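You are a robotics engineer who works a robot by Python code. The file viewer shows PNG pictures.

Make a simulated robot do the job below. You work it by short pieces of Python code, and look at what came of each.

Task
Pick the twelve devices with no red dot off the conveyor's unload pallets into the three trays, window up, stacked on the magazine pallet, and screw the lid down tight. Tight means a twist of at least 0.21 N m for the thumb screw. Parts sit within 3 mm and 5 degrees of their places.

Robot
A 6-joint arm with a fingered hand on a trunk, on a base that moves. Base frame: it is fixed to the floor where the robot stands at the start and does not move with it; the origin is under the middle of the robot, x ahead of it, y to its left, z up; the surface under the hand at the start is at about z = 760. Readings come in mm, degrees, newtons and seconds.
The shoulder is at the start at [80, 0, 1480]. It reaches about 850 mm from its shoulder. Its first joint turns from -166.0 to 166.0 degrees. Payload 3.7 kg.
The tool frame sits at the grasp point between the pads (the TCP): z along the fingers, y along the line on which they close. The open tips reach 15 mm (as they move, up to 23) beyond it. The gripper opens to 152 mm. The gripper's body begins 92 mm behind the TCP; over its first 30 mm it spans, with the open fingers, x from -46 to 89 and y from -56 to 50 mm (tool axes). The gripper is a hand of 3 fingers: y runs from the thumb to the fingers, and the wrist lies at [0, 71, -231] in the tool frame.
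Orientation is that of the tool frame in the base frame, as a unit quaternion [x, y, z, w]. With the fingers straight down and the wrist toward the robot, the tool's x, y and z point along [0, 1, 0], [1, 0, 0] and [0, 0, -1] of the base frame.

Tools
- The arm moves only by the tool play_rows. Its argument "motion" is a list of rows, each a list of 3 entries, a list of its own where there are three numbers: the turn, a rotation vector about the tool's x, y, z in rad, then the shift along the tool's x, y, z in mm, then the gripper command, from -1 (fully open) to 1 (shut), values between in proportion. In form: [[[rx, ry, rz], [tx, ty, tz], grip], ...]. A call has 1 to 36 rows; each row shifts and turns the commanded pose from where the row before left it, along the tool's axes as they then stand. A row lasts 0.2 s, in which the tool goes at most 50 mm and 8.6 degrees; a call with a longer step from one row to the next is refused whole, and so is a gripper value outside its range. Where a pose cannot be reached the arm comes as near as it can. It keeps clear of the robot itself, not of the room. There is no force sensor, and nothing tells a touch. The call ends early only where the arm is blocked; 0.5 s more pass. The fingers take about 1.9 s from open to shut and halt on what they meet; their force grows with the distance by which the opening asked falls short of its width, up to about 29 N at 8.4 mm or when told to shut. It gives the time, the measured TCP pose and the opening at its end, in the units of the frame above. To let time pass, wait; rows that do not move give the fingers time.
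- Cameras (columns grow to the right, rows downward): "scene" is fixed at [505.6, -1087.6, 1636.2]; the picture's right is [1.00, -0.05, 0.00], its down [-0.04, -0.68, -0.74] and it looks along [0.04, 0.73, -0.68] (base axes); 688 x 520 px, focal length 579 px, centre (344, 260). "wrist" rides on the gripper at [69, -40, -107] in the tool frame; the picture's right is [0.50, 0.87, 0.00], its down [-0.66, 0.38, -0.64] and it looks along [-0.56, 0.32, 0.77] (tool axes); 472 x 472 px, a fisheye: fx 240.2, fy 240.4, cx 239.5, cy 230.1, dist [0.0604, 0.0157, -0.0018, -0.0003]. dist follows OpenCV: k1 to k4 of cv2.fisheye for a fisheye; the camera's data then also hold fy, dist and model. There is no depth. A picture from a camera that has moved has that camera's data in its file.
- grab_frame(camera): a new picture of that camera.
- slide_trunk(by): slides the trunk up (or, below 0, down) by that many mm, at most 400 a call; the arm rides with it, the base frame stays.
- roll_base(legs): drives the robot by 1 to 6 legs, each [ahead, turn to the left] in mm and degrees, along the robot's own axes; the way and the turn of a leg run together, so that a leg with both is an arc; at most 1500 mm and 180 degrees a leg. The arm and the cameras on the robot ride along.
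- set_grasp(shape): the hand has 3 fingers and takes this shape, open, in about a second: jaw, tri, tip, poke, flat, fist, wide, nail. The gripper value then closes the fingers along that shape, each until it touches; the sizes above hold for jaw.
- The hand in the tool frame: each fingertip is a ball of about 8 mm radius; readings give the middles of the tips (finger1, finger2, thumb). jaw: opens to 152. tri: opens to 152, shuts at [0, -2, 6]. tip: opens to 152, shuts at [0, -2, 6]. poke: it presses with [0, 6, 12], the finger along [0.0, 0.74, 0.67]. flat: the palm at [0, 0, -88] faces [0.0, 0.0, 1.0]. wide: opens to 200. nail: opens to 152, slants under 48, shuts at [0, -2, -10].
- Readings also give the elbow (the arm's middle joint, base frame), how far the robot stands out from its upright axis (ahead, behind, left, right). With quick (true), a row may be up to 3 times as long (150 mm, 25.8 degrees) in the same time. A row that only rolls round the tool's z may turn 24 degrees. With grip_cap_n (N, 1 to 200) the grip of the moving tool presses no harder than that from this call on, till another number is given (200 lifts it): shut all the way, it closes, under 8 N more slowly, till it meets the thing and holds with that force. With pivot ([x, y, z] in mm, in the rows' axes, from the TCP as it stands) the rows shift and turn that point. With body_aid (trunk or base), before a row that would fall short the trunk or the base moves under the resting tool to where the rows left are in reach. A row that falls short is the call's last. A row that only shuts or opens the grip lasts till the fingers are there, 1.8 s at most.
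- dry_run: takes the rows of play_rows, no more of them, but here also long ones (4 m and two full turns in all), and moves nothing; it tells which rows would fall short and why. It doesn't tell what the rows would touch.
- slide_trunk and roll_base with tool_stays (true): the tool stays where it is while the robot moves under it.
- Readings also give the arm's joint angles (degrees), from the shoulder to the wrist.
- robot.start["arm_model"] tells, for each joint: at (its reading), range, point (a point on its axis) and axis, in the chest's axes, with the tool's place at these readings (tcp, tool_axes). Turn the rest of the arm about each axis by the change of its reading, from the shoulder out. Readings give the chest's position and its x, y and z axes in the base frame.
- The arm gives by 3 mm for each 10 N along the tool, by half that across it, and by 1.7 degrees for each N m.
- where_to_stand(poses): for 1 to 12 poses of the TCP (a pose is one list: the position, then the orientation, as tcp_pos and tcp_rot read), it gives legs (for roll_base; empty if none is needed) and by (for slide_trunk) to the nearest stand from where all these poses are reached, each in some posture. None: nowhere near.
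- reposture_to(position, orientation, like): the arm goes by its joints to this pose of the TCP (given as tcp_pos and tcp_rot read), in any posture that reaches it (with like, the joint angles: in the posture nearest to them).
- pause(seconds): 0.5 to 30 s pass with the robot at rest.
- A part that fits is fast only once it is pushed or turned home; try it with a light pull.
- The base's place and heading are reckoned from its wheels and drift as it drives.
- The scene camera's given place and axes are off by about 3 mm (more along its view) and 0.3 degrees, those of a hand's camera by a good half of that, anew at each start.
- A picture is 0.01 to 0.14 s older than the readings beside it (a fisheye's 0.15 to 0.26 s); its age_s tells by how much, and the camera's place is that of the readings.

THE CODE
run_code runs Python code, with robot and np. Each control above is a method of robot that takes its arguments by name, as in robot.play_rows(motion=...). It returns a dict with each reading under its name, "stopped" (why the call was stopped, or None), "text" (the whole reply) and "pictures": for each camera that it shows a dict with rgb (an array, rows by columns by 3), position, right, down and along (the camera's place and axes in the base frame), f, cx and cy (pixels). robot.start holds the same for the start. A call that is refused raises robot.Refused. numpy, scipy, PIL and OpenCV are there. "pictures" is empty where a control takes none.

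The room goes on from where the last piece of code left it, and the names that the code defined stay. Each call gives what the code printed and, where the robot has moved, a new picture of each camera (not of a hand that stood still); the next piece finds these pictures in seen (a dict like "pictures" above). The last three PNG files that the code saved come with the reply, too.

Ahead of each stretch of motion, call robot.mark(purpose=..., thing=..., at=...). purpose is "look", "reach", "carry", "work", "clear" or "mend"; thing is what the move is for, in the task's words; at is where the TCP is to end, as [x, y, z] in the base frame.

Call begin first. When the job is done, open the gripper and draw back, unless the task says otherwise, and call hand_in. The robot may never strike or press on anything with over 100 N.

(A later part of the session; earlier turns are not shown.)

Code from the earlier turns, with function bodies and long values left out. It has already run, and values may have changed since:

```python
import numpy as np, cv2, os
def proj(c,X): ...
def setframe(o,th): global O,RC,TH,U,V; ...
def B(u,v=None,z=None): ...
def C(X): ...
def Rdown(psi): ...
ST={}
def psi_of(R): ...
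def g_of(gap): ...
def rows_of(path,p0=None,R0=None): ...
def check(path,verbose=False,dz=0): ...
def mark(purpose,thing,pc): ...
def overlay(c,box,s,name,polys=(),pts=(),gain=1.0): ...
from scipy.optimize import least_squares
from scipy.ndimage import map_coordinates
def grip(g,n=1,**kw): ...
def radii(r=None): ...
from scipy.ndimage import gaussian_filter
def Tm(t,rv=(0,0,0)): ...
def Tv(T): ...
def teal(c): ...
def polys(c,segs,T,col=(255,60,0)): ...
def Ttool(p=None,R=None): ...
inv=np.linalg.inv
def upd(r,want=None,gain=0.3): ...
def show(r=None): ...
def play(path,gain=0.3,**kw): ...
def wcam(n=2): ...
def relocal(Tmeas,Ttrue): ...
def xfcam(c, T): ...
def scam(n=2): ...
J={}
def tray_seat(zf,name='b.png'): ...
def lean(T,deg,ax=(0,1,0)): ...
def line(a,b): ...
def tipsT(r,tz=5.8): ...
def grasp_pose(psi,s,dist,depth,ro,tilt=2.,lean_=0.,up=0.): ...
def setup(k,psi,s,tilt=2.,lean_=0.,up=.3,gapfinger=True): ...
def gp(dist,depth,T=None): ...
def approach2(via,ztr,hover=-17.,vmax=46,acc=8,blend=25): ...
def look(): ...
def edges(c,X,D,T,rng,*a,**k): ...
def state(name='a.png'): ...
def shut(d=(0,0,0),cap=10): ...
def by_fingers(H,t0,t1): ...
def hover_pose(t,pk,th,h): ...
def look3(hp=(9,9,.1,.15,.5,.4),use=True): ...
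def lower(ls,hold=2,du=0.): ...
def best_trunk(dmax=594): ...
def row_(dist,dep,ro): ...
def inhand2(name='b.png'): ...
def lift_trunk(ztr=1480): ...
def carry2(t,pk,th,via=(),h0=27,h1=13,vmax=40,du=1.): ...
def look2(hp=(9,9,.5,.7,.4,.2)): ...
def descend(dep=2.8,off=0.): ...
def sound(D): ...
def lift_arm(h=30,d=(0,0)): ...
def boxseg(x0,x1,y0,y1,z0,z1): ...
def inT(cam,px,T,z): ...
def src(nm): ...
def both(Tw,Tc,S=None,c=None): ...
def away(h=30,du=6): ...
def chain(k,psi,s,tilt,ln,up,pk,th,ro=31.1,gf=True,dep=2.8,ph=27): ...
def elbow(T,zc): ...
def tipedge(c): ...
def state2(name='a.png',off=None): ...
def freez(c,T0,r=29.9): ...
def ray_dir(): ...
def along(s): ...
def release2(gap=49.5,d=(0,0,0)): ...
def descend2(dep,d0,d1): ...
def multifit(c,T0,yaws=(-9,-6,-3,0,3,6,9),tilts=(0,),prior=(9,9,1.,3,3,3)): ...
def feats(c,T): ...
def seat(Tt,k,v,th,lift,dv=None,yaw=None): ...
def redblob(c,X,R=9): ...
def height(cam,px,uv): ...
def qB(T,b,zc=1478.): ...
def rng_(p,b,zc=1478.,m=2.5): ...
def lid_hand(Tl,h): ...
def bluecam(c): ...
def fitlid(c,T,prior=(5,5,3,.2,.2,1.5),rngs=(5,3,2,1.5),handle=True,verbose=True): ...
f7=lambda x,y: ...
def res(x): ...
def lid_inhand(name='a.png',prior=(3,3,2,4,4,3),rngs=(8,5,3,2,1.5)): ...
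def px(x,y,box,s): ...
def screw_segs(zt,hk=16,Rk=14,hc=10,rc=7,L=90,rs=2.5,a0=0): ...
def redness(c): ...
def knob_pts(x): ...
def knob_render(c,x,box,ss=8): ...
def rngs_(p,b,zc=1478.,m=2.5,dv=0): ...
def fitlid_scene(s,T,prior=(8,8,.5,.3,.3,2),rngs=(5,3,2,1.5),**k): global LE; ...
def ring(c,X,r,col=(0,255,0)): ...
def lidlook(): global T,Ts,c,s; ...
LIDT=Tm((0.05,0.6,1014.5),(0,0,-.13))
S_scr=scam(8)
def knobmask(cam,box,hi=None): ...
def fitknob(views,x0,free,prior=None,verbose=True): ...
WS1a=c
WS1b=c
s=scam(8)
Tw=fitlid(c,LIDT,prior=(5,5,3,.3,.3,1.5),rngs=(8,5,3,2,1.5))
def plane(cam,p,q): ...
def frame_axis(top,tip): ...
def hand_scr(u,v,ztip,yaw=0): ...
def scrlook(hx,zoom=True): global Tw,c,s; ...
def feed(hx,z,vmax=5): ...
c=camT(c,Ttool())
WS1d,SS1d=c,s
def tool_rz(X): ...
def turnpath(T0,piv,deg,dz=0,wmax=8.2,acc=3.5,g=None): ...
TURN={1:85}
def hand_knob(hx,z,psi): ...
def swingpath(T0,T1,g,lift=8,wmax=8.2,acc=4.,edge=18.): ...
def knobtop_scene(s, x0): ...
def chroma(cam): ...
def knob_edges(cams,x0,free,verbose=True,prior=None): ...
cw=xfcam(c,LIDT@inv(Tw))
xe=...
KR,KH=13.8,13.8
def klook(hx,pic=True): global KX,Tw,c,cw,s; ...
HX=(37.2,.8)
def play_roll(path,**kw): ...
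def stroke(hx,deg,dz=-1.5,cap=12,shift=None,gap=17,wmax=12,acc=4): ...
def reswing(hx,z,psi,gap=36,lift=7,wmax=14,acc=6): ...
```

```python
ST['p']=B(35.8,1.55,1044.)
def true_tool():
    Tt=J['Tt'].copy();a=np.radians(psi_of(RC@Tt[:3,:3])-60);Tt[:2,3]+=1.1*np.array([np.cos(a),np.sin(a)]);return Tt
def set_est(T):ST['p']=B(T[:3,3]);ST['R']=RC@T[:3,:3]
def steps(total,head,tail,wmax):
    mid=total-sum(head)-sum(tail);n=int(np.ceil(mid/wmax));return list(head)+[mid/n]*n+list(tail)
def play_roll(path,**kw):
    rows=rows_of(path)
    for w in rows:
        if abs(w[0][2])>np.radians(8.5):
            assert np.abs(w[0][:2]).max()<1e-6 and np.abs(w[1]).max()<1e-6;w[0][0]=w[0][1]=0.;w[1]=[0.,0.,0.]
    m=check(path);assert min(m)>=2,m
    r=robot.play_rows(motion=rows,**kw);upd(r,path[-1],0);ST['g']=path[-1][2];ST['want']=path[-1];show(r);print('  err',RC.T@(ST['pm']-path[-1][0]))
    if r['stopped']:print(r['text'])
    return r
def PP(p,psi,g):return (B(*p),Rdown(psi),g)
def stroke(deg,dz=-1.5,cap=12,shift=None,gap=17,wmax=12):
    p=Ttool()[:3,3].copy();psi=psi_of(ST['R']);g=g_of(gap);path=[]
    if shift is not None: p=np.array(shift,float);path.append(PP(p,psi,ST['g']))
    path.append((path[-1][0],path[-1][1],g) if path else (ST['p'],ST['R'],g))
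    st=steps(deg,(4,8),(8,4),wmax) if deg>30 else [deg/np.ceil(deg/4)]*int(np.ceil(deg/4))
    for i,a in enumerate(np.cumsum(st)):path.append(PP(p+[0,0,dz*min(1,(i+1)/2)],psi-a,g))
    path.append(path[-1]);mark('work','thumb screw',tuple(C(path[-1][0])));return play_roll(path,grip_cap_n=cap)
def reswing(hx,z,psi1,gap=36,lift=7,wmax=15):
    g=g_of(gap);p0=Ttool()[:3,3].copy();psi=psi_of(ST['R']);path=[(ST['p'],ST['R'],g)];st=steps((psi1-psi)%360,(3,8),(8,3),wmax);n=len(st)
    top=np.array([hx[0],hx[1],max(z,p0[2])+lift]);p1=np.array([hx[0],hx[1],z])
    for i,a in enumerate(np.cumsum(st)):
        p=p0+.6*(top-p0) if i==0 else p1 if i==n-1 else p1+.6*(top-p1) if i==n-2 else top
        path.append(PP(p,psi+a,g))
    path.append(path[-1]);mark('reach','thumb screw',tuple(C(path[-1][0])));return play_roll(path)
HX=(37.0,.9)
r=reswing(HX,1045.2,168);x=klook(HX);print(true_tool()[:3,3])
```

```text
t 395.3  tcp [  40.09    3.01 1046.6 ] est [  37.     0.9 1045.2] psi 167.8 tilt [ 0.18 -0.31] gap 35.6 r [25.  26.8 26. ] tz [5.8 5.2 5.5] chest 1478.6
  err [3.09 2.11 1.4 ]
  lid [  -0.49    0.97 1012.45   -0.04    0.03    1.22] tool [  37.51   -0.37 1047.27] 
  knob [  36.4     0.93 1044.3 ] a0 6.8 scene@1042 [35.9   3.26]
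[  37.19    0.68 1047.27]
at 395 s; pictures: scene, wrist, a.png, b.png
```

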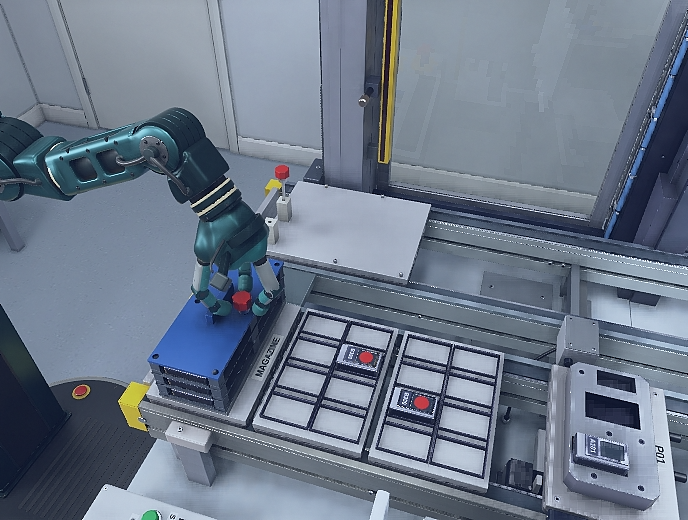

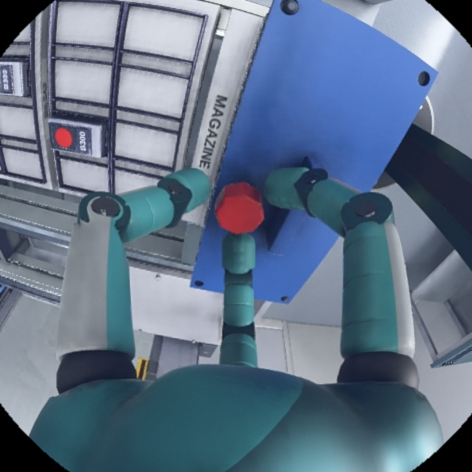

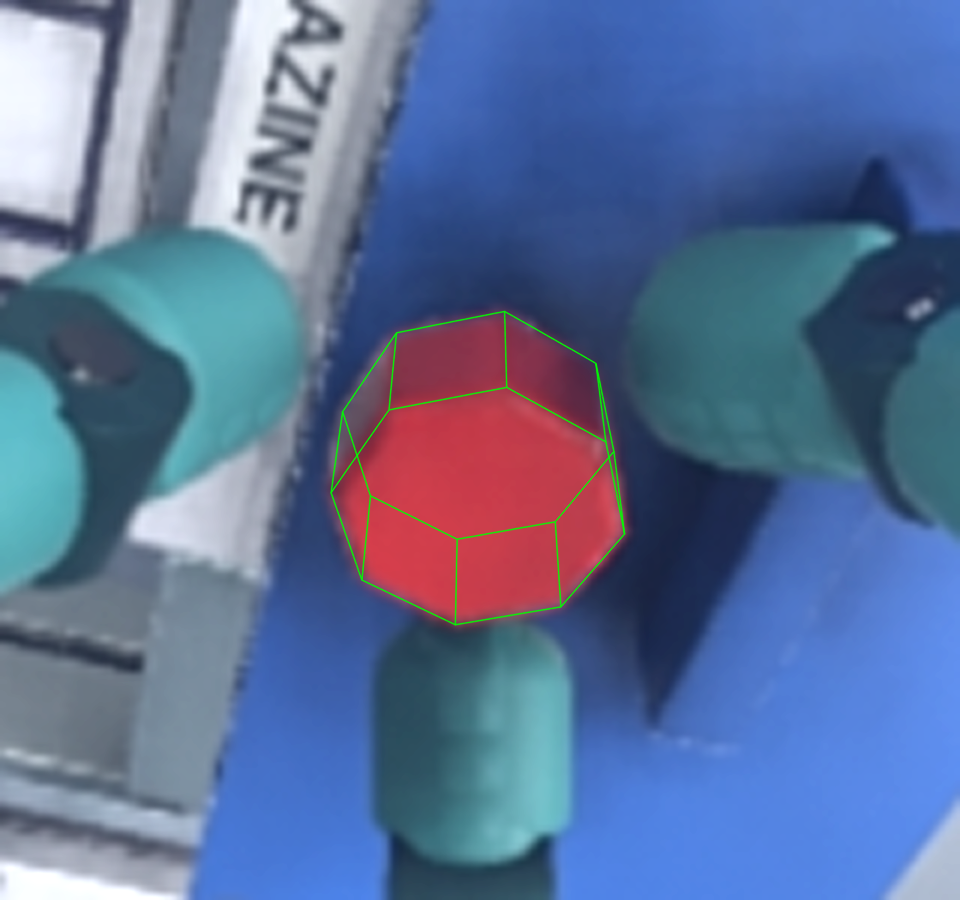

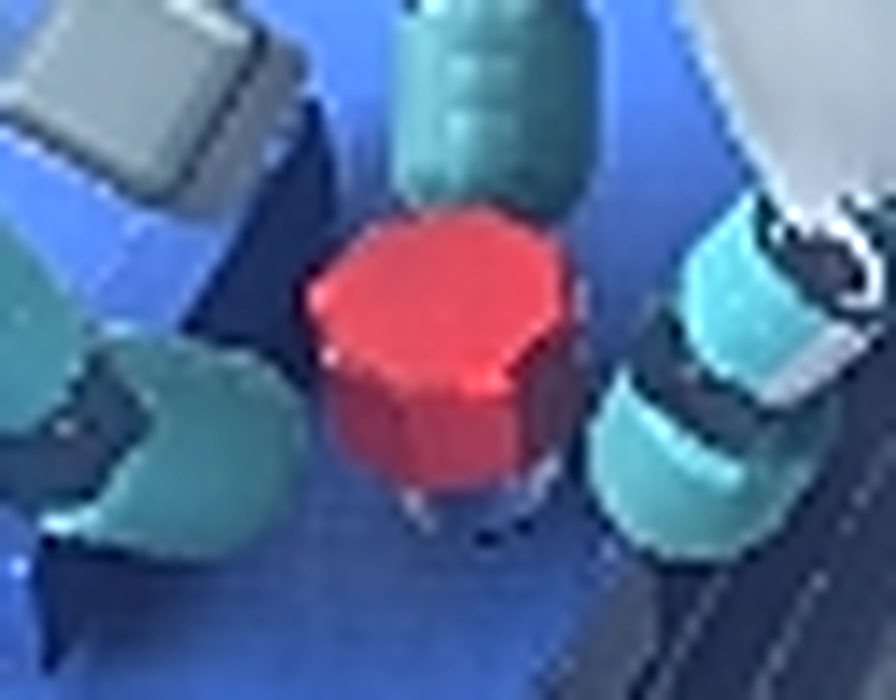

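```python
LOG={1:[(TURN[1],x[2],x[5]%45,3.26)]}
def cycle(k,hx,psi0,deg,cap=12,dzg=1.8):
    """one stroke and the swing back; True while the screw runs on freely"""
    _,z0,a0,v0=LOG[k][-1]
    r=stroke(deg,dz=-.6,cap=cap);e=psi_of(ST['Rm'])-psi_of(ST['R'])
    xe=klook(hx,True);da=(xe[5]-(a0-deg)+22.5)%45-22.5;dz=xe[2]-z0;vs=knobtop_scene(s,[xe[0],xe[1],1042,0,0,xe[5]])[1]
    print('  stroke: psi err %.1f  angle slip %.1f  dz %.2f  scene dv %.2f'%(e,da,dz,vs-v0))
    TURN[k]+=deg
    if abs(da)>4 or abs(e)>1.2 or r['stopped']:return False
    r=reswing(hx,z0-.33+dzg,psi0);x=klook(hx,True);vs=knobtop_scene(s,[x[0],x[1],1042,0,0,x[5]])[1];LOG[k].append((TURN[k],x[2],x[5]%45,vs));J['zk']=x[2]
    print('  cycle',np.round(LOG[k][-1],2),'true tool',true_tool()[:3,3].round(1))
    return (z0-x[2])+(v0-vs)/.81>.3
J['zk']=1044.3
for i in range(3):
    if not cycle(1,HX,168,95):break
```

```text
t 398.5  tcp [  38.1     1.76 1043.3 ] est [  37.     0.9 1044.6] psi 72.8 tilt [ 0.24 -0.34] gap 23.7 r [20.3 19.9 18.1] tz [5.7 5.3 6.6] chest 1478.3
  err [ 1.1   0.86 -1.3 ]
  lid [   1.37    1.47 1014.82    0.1     0.73   -1.33] tool [  35.3     0.83 1044.73] 
  knob [  37.13    0.96 1043.9 ] a0 1.9 scene@1042 [36.17  3.14]
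  stroke: psi err -0.2  angle slip 0.2  dz -0.41  scene dv -0.12
t 401.9  tcp [  37.37    1.71 1045.2 ] est [  37.      0.9  1045.77] psi 168.0 tilt [ 0.02 -0.32] gap 36.4 r [26.6 25.6 25.7] tz [5.6 6.6 6.1] chest 1478.3
  err [ 0.37  0.81 -0.57]
  lid [  -0.38    1.33 1013.92    0.09   -0.07   -0.15] tool [  37.47    0.23 1046.3 ] 
  knob [  36.42    0.77 1044.41] a0 2.4 scene@1042 [36.21  3.15]
  cycle [ 272.   1044.41    2.42    3.15] true tool [  37.1    1.3 1046.3]
at 402 s; pictures: scene, wrist, a.png, b.png
```

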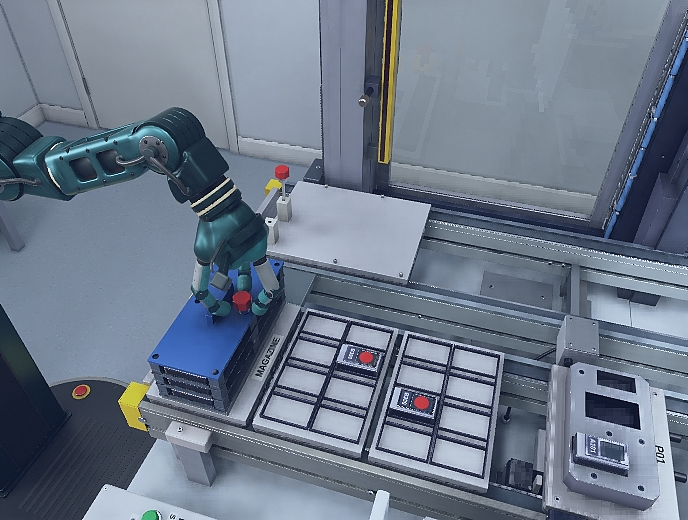

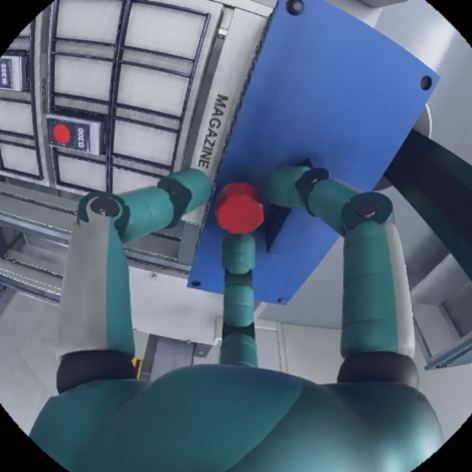

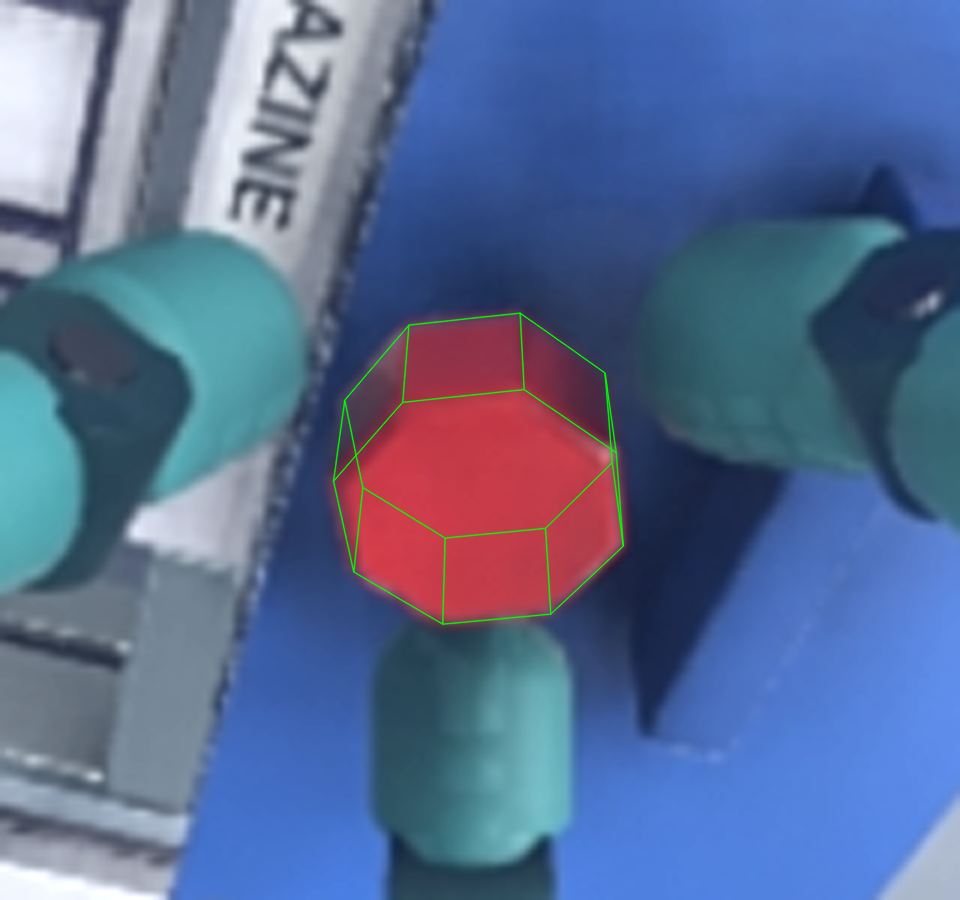

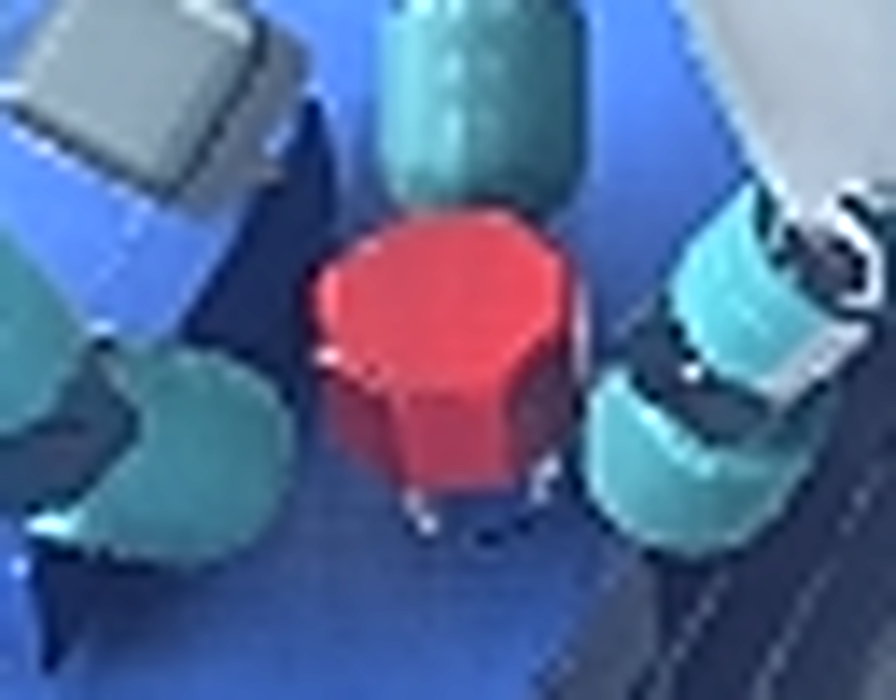

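```python
def zscene(s,x,hx):
    p=knobtop_scene(s,[x[0],x[1],1042,0,0,x[5]]);d=C(s['position'])-p;d=d[:2]/d[2];return 1042-((p[:2]-hx)@d)/(d@d)
LOG[1]=[(TURN[1],x[2] if False else KX[2],KX[5]%45,zscene(s,KX,np.array(HX)))];print(LOG)
import io,contextlib
def cycle(k,hx,psi0,deg,cap=12,dzg=1.8):
    """one stroke and the swing back; True while the screw runs on freely"""
    _,z0,a0,v0=LOG[k][-1]
    with contextlib.redirect_stdout(io.StringIO()):
        r=stroke(deg,dz=-.6,cap=cap);e=psi_of(ST['Rm'])-psi_of(ST['R'])
        xe=klook(hx,True)
    da=(xe[5]-(a0-deg)+22.5)%45-22.5
    print('stroke: t %.1f psi err %.1f  slip %.1f  z %.2f  scene z %.2f'%(r['time_s'],e,da,xe[2],zscene(s,xe,np.array(hx))),'r',np.round(radii(),1),'tool',true_tool()[:3,3].round(1),r['stopped'])
    TURN[k]+=deg
    if abs(da)>4 or abs(e)>1.2 or r['stopped']:return False
    with contextlib.redirect_stdout(io.StringIO()):
        r=reswing(hx,(z0+v0)/2-.27+dzg,psi0);x=klook(hx,True)
    LOG[k].append((TURN[k],x[2],x[5]%45,zscene(s,x,np.array(hx))));J['zk']=x[2];tt=true_tool()
    print('  back:',np.round(LOG[k][-1],2),'knob',x[:2].round(1),'tool',tt[:3,3].round(1))
    return np.linalg.norm(tt[:2,3]-hx)<2.2 and not r['stopped']
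for i in range(4):
    if not cycle(1,HX,168,95):break
```

```text
{1: [(272, np.float64(1044.4051841656787), np.float64(2.415091878729308), np.float64(1044.370486708504))]}
stroke: t 405.7 psi err 0.0  slip -0.8  z 1043.81  scene z 1044.21 r [[19.6 18.7 19.5]
 [ 4.9  6.4  6.2]] tool [  36.8    1.3 1044.8] None
  back: [ 367.   1043.76   42.27 1044.1 ] knob [36.5  1.1] tool [  37.1    1.8 1047.7]
stroke: t 412.9 psi err -0.2  slip 0.6  z 1043.11  scene z 1043.85 r [[19.5 19.3 18.7]
 [ 6.7  5.1  5.4]] tool [  36.5    1.4 1045.6] None
  back: [ 462.   1043.56   38.28 1043.85] knob [36.3  1. ] tool [  36.7    1.4 1045.5]
stroke: t 420.3 psi err 0.0  slip 0.6  z 1043.09  scene z 1043.52 r [[18.  19.5 19. ]
 [ 4.   4.6  4.3]] tool [  36.4    0.9 1044.7] None
  back: [ 557.   1043.2    34.29 1043.65] knob [36.2  1.2] tool [  36.1    1.9 1046. ]
stroke: t 427.6 psi err 0.3  slip 1.9  z 1043.02  scene z 1043.20 r [[20.1 19.4 19.4]
 [ 5.2  4.3  5.9]] tool [  36.8    1.1 1044.9] None
  back: [ 652.   1043.14   29.19 1043.38] knob [36.4  0.9] tool [  36.2    0.9 1044.7]
at 431 s; pictures: scene, wrist, a.png, b.png
```

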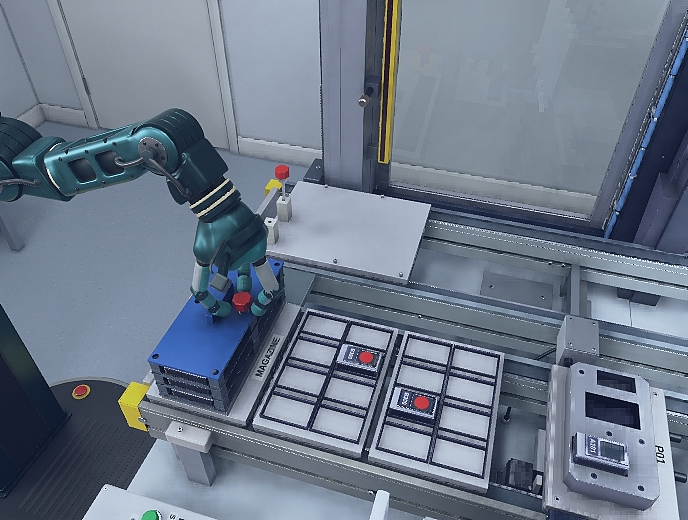

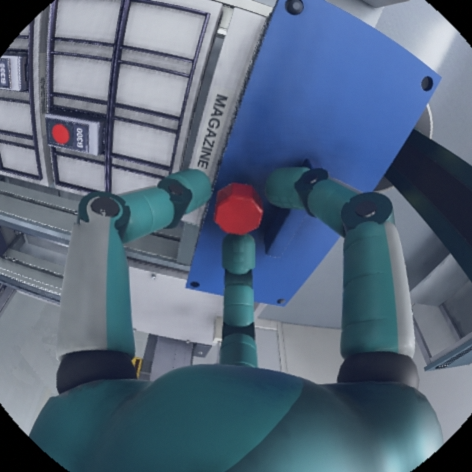

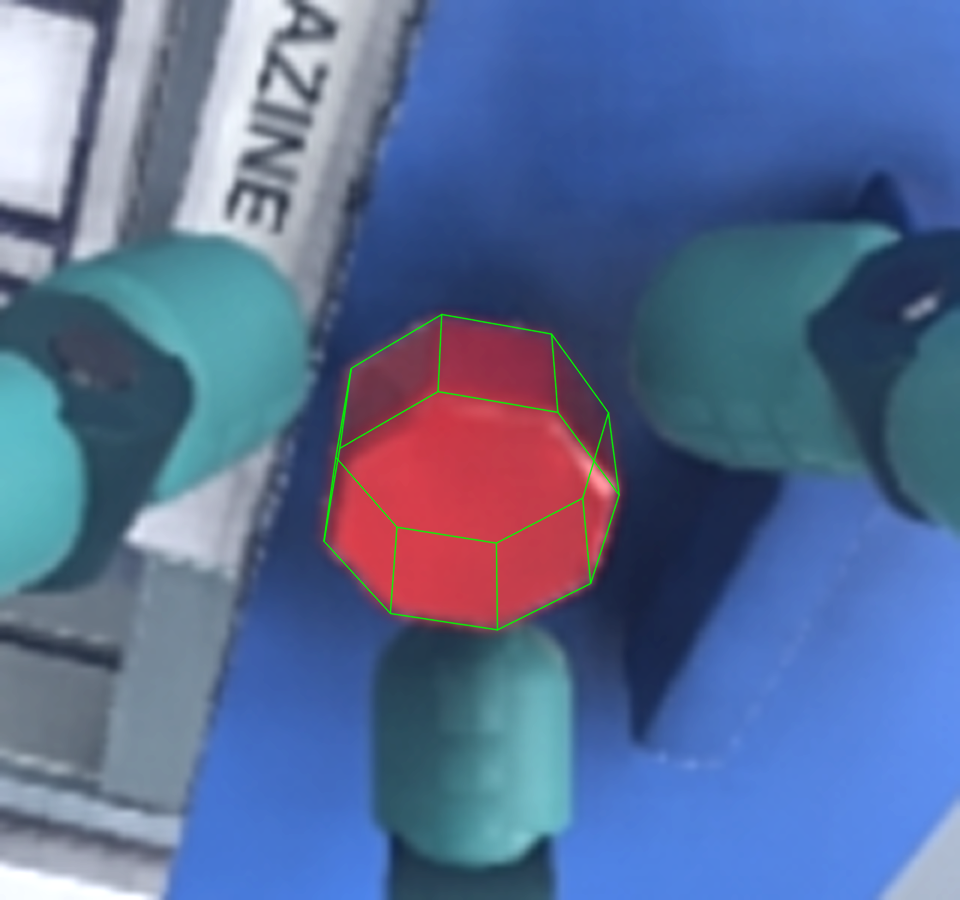

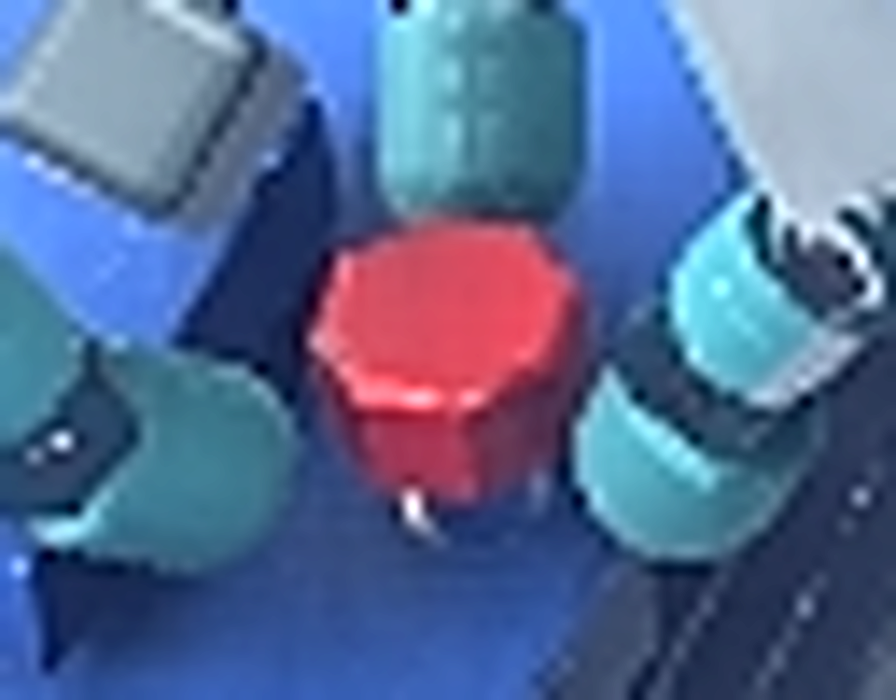

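```python
for i in range(5):
    if not cycle(1,HX,168,95):break
```

```text
stroke: t 434.5 psi err -0.1  slip 3.9  z 1042.47  scene z 1043.01 r [[17.3 19.6 18.9]
 [ 4.9  6.   5.6]] tool [  36.6    0.8 1044.5] None
  back: [ 747.   1042.82   28.34 1043.05] knob [36.6  0.8] tool [  36.4    1.6 1047.1]
stroke: t 441.0 psi err 0.1  slip 0.2  z 1042.27  scene z 1042.70 r [[19.6 18.  19.3]
 [ 4.8  5.6  6.3]] tool [  37.5    0.9 1045.6] None
  back: [ 842.   1042.51   23.9  1042.93] knob [36.4  0.8] tool [  36.5    1.3 1045.1]
stroke: t 448.1 psi err -0.1  slip 1.5  z 1042.42  scene z 1042.53 r [[18.2 19.5 19. ]
 [ 6.4  5.7  5.7]] tool [  37.     1.  1043.9] None
  back: [ 937.   1042.3    19.1  1042.53] knob [36.5  0.8] tool [  36.     1.2 1044.7]
stroke: t 454.6 psi err 0.2  slip 1.7  z 1042.21  scene z 1042.16 r [[18.2 19.9 18.5]
 [ 6.1  5.6  6.3]] tool [  36.6    1.5 1043.9] None
  back: [1032.   1042.08   15.22 1042.15] knob [36.5  0.8] tool [  36.2    1.2 1045. ]
stroke: t 461.3 psi err 0.2  slip 1.0  z 1041.83  scene z 1041.86 r [[18.1 20.1 19.3]
 [ 4.9  5.3  5.1]] tool [  36.9    1.5 1043.4] None
  back: [1127.   1041.82   10.45 1041.94] knob [36.5  0.8] tool [  36.1    1.6 1044.9]
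at 465 s; pictures: scene, wrist, a.png, b.png
```

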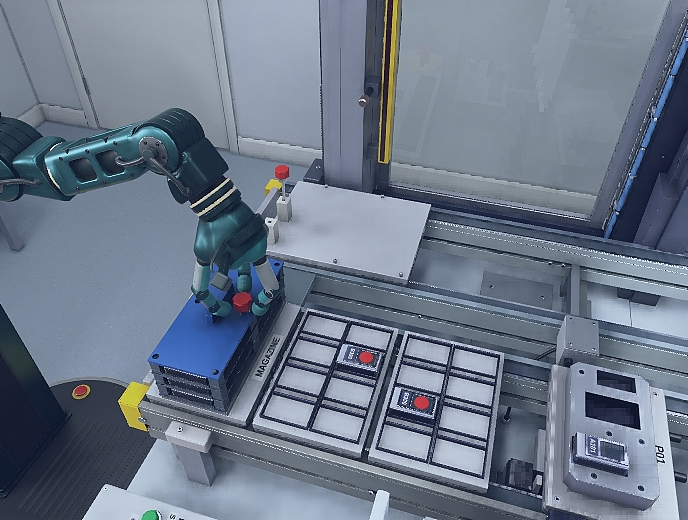

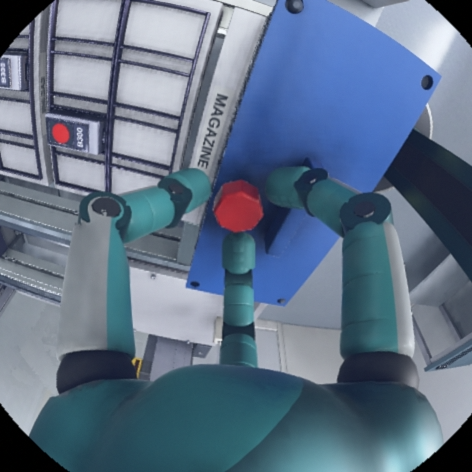

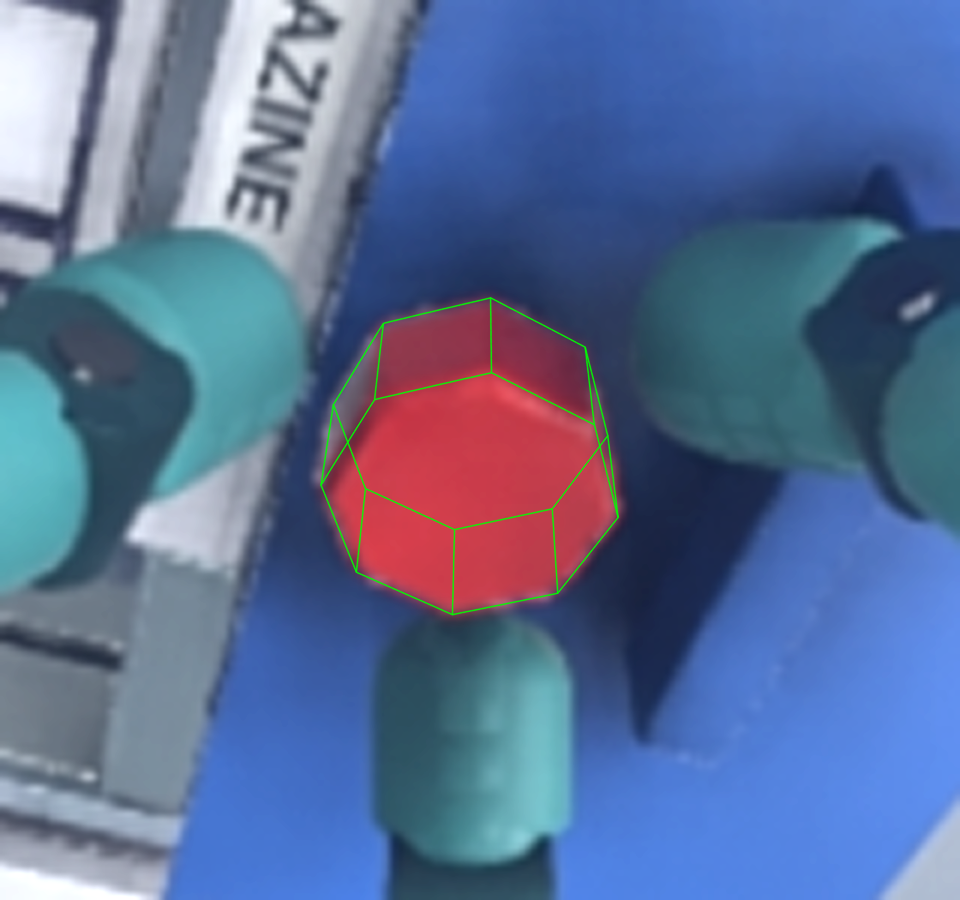

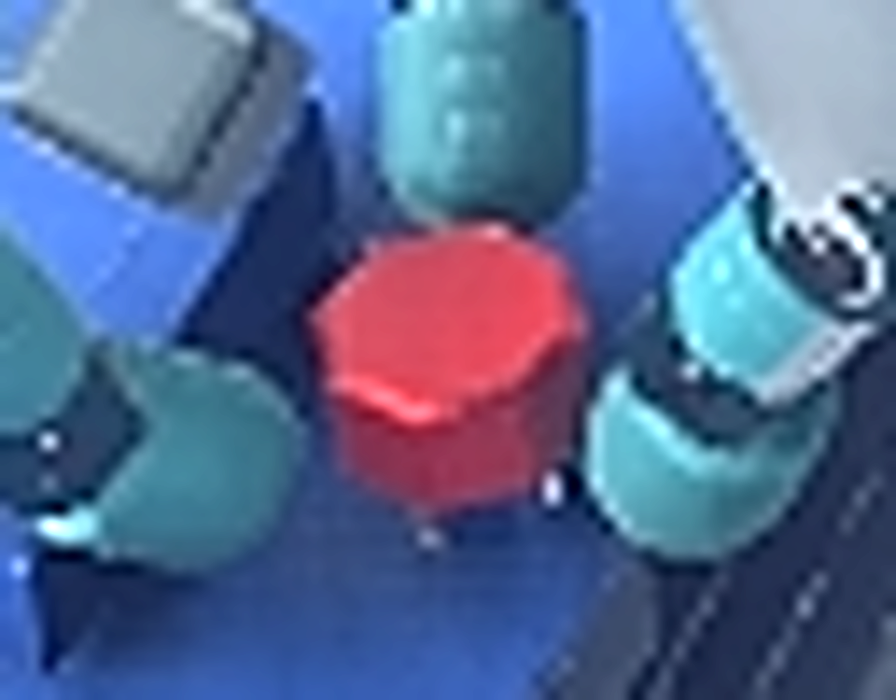

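```python
print(Tv(Ttool()))
for i in range(5):
    if not cycle(1,HX,168,95,dzg=1.2):break
```

```text
[  37.      0.9  1043.64  113.28 -139.89   -0.  ]
stroke: t 467.9 psi err 0.1  slip 0.9  z 1041.34  scene z 1041.55 r [[18.4 19.8 19.4]
 [ 4.4  5.7  6.3]] tool [  36.8    1.7 1043.1] None
  back: [1222.   1041.56    6.13 1041.68] knob [36.4  0.9] tool [  36.5    1.5 1042.6]
stroke: t 475.7 psi err 0.5  slip -0.8  z 1041.16  scene z 1041.25 r [[19.8 19.  18.6]
 [ 5.2  5.9  6.4]] tool [  37.4    1.5 1042.2] None
  back: [1317.   1041.56    2.62 1041.46] knob [36.4  0.8] tool [  37.     1.4 1043.8]
stroke: t 483.3 psi err 0.2  slip 0.6  z 1041.02  scene z 1040.95 r [[19.3 18.  18.8]
 [ 5.1  6.3  4.6]] tool [  36.9    0.9 1042.2] None
  back: [1412.   1041.     43.43 1041.09] knob [36.5  0.6] tool [  36.5    1.1 1044.2]
stroke: t 490.0 psi err 0.4  slip 3.9  z 1040.69  scene z 1040.80 r [[19.8 19.7 17.9]
 [ 5.3  5.3  5.4]] tool [  36.2    1.  1043. ] None
  back: [1507.   1041.26   42.56 1040.94] knob [36.5  0.6] tool [  36.8    1.7 1041.9]
stroke: t 497.0 psi err 0.3  slip -22.3  z 1041.15  scene z 1040.80 r [[20.2 17.9 19.1]
 [ 4.7  5.3  5. ]] tool [  38.8    0.7 1042. ] None
at 497 s; pictures: scene, wrist, a.png, b.png
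```

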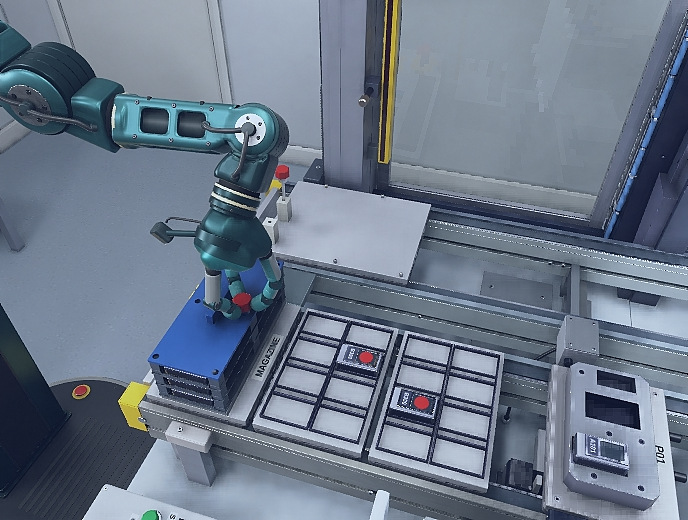

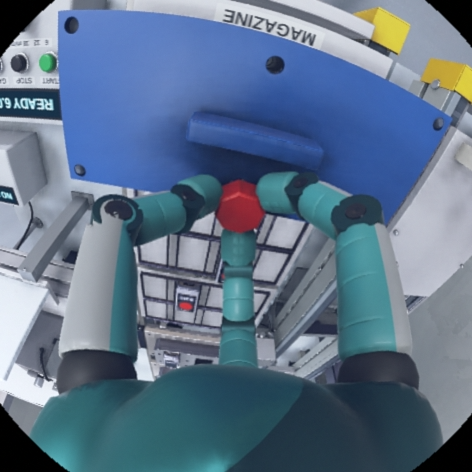

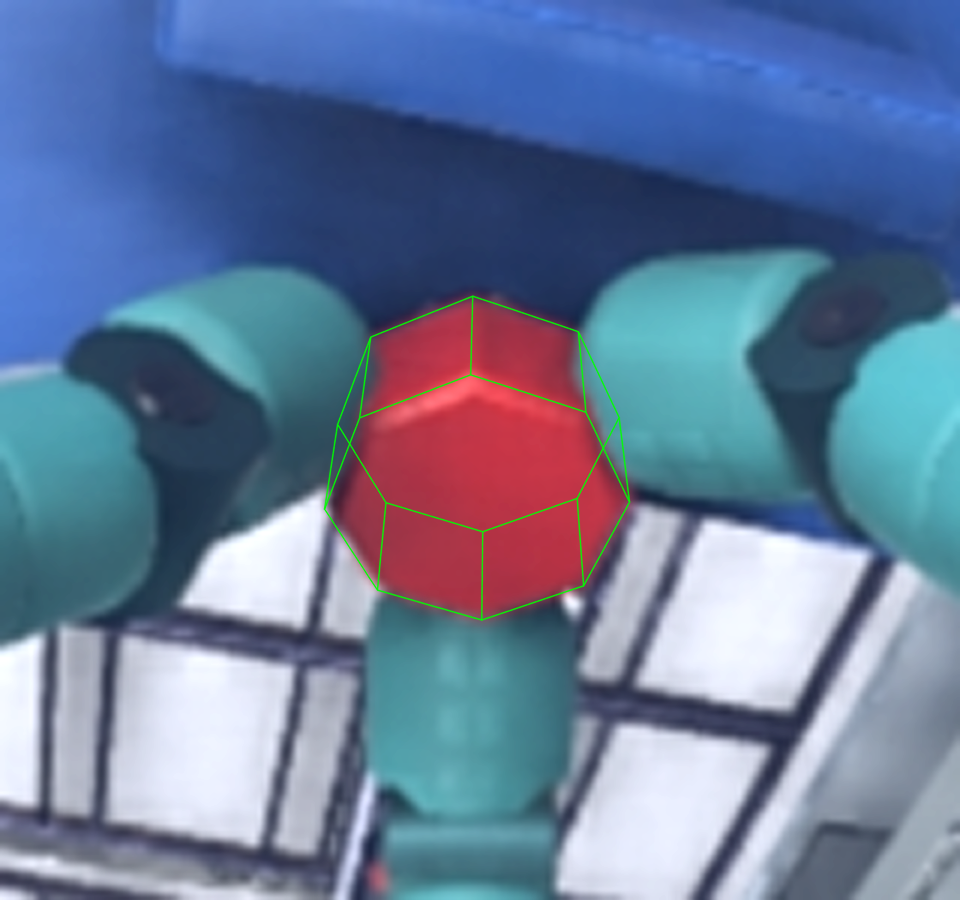

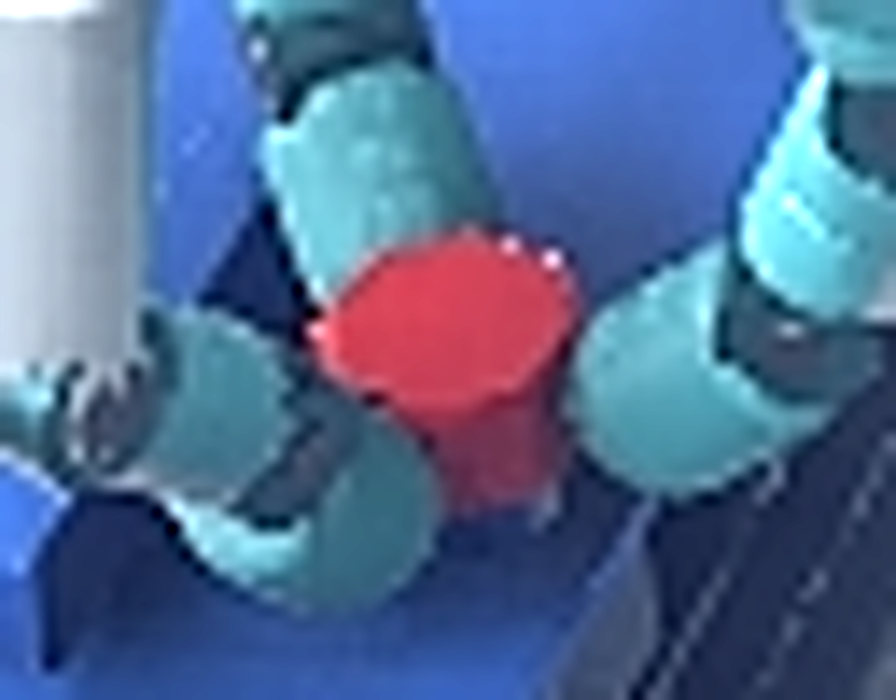

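```python
def yaw_look(n=8):
    c=wcam(n);Tw=fitlid(c,LIDT,prior=(5,5,3,.6,.6,1.5),rngs=(5,3,2,1.5),verbose=False);Tt=LIDT@inv(Tw)@Ttool()
    v=Tv(Tt@inv(Ttool()));print('   tool',Tt[:3,3].round(2),'rot vs est',v[3:].round(2),'read psi %.2f'%psi_of(ST['Rm']),'joints',ST['r']['joint angles']);return v[5]
r=robot.pause(seconds=.5);upd(r);y0=yaw_look()
mark('clear','thumb screw',tuple(Ttool()[:3,3]));r=grip(g_of(36),2);y1=yaw_look()
print('spring back %.2f deg -> %.2f N m'%(y0-y1,(y0-y1)/1.7));x=klook(HX)
```

```text
tool [  37.72    0.25 1042.02] rot vs est [-0.22 -0.95  0.19] read psi 73.28 joints [-9.7, 54.5, 0.0, 35.2, -37.6, -104.5, -70.7]
t 499.2  tcp [  38.8     1.59 1041.8 ] est [  37.      0.9  1041.38] psi 73.2 tilt [ 0.46 -0.1 ] gap 37.8 r [25.9 25.6 26.2] tz [6.2 5.9 5.6] chest 1477.5
   tool [  36.27    0.8  1042.21] rot vs est [-0.12 -1.13  0.02] read psi 73.17 joints [-9.7, 54.4, 0.0, 35.4, -37.5, -104.7, -70.7]
spring back 0.17 deg -> 0.10 N m
  lid [   0.24    0.79 1014.38    0.11    1.08   -0.15] tool [  36.29    0.78 1042.19] 
  knob [  36.98    0.76 1040.63] a0 18.2 scene@1042 [37.8   0.17]
at 499 s; pictures: scene, wrist, a.png, b.png
```

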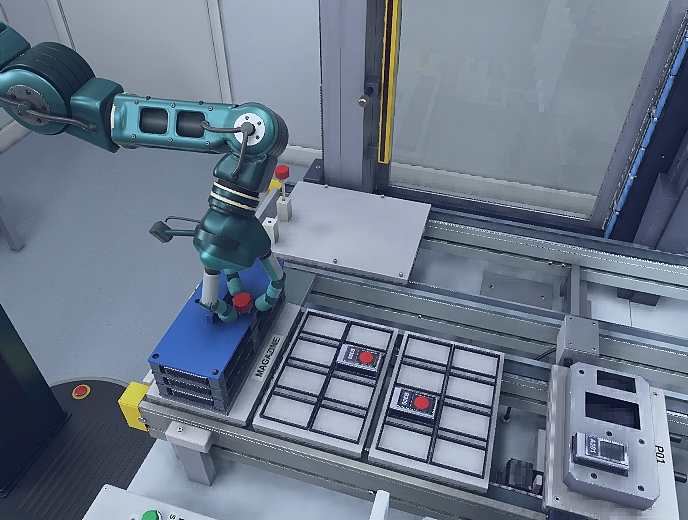

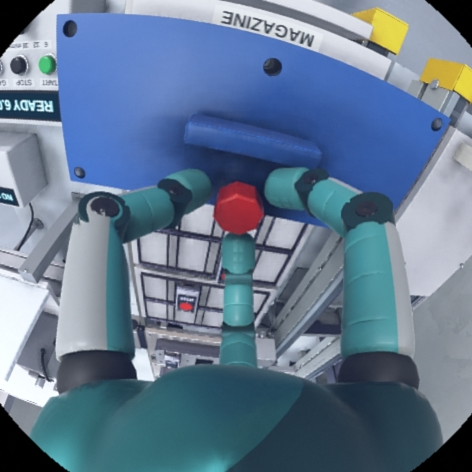

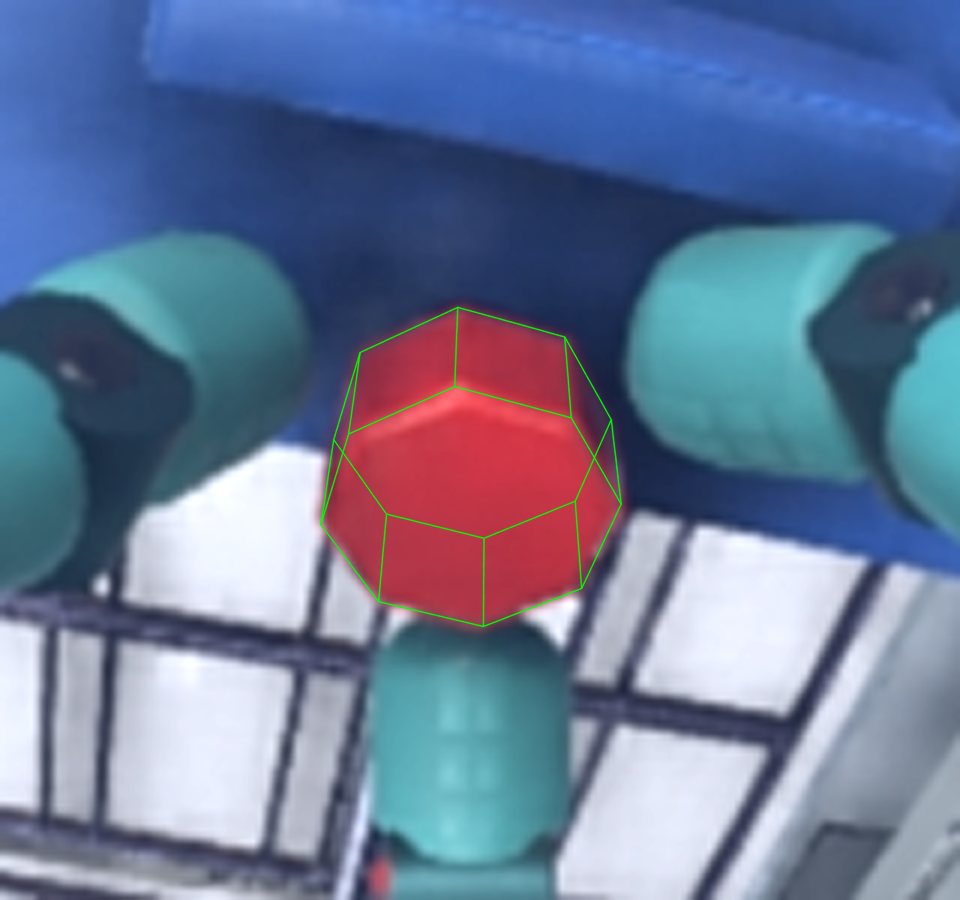

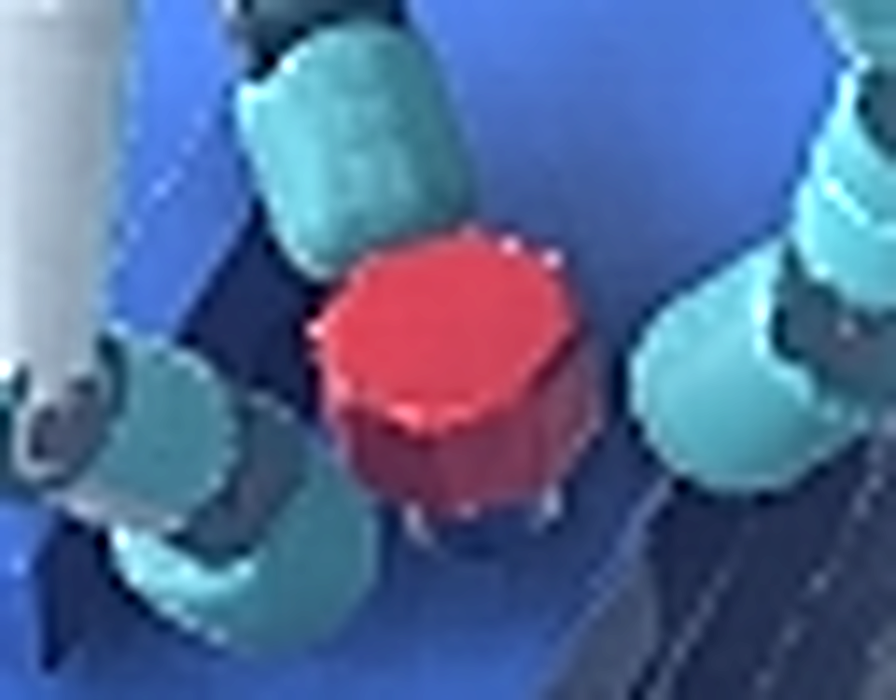

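```python
def swing_only(hx,z,psi1,lift=7,wmax=15):
    g=ST['g'];p0=Ttool()[:3,3].copy();psi=psi_of(ST['R']);path=[];st=steps((psi1-psi)%360,(3,8),(8,3),wmax);n=len(st)
    top=np.array([hx[0],hx[1],max(z,p0[2])+lift]);p1=np.array([hx[0],hx[1],z])
    for i,a in enumerate(np.cumsum(st)):
        p=p0+.6*(top-p0) if i==0 else p1 if i==n-1 else p1+.6*(top-p1) if i==n-2 else top
        path.append(PP(p,psi+a,g))
    path+=[path[-1]]*2;mark('reach','thumb screw',tuple(C(path[-1][0])));return play_roll(path)
r=swing_only(HX,1041.6,168);x=klook(HX,False);a_before=x[5]%45;print(true_tool()[:3,3]);yaw_look()
r=stroke(50,dz=-.2,cap=200,gap=8,wmax=8);r=robot.pause(seconds=.5);upd(r)
y0=yaw_look();x=klook(HX);print('a0',a_before,x[5]%45,'zscene',zscene(s,x,np.array(HX)))
```

```text
t 501.5  tcp [  38.54    3.19 1040.  ] est [  37.     0.9 1041.6] psi 168.3 tilt [ 0.33 -0.14] gap 38.2 r [25.9 26.4 26.2] tz [6.2 6.1 5.6] chest 1477.5
  err [ 1.54  2.29 -1.6 ]
  lid [   0.19    1.61 1014.7    -0.07    0.14   -0.38] tool [  36.8     0.02 1041.5 ] 
  knob [  36.37    0.55 1041.06] a0 16.3 scene@1042 [37.63  0.1 ]
[  36.45    1.07 1041.5 ]
   tool [  36.79    0.04 1041.54] rot vs est [ 0.06 -0.18  0.25] read psi 168.25 joints [-4.6, 31.7, 0.0, 80.2, -9.5, -72.6, -166.5]
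t 504.9  tcp [  39.5     1.42 1040.  ] est [  37.     0.9 1041.4] psi 118.8 tilt [ 0.3  -0.11] gap 24.8 r [17.7 18.3 17.3] tz [5.1 4.9 4.4] chest 1477.6
  err [ 2.5   0.52 -1.4 ]
   tool [  37.91   -0.38 1040.74] rot vs est [0.28 0.28 0.8 ] read psi 118.83 joints [-9.8, 39.1, 0.0, 66.3, -36.8, -88.4, -116.0]
  lid [  -0.66    2.18 1015.03   -0.22   -0.06   -0.91] tool [  37.75   -0.26 1040.83] 
  knob [  36.98    0.64 1040.99] a0 20.1 scene@1042 [34.01  5.09]
a0 16.34323344767391 20.091897192723533 zscene 1047.1868606187943
at 505 s; pictures: scene, wrist, a.png, b.png
```

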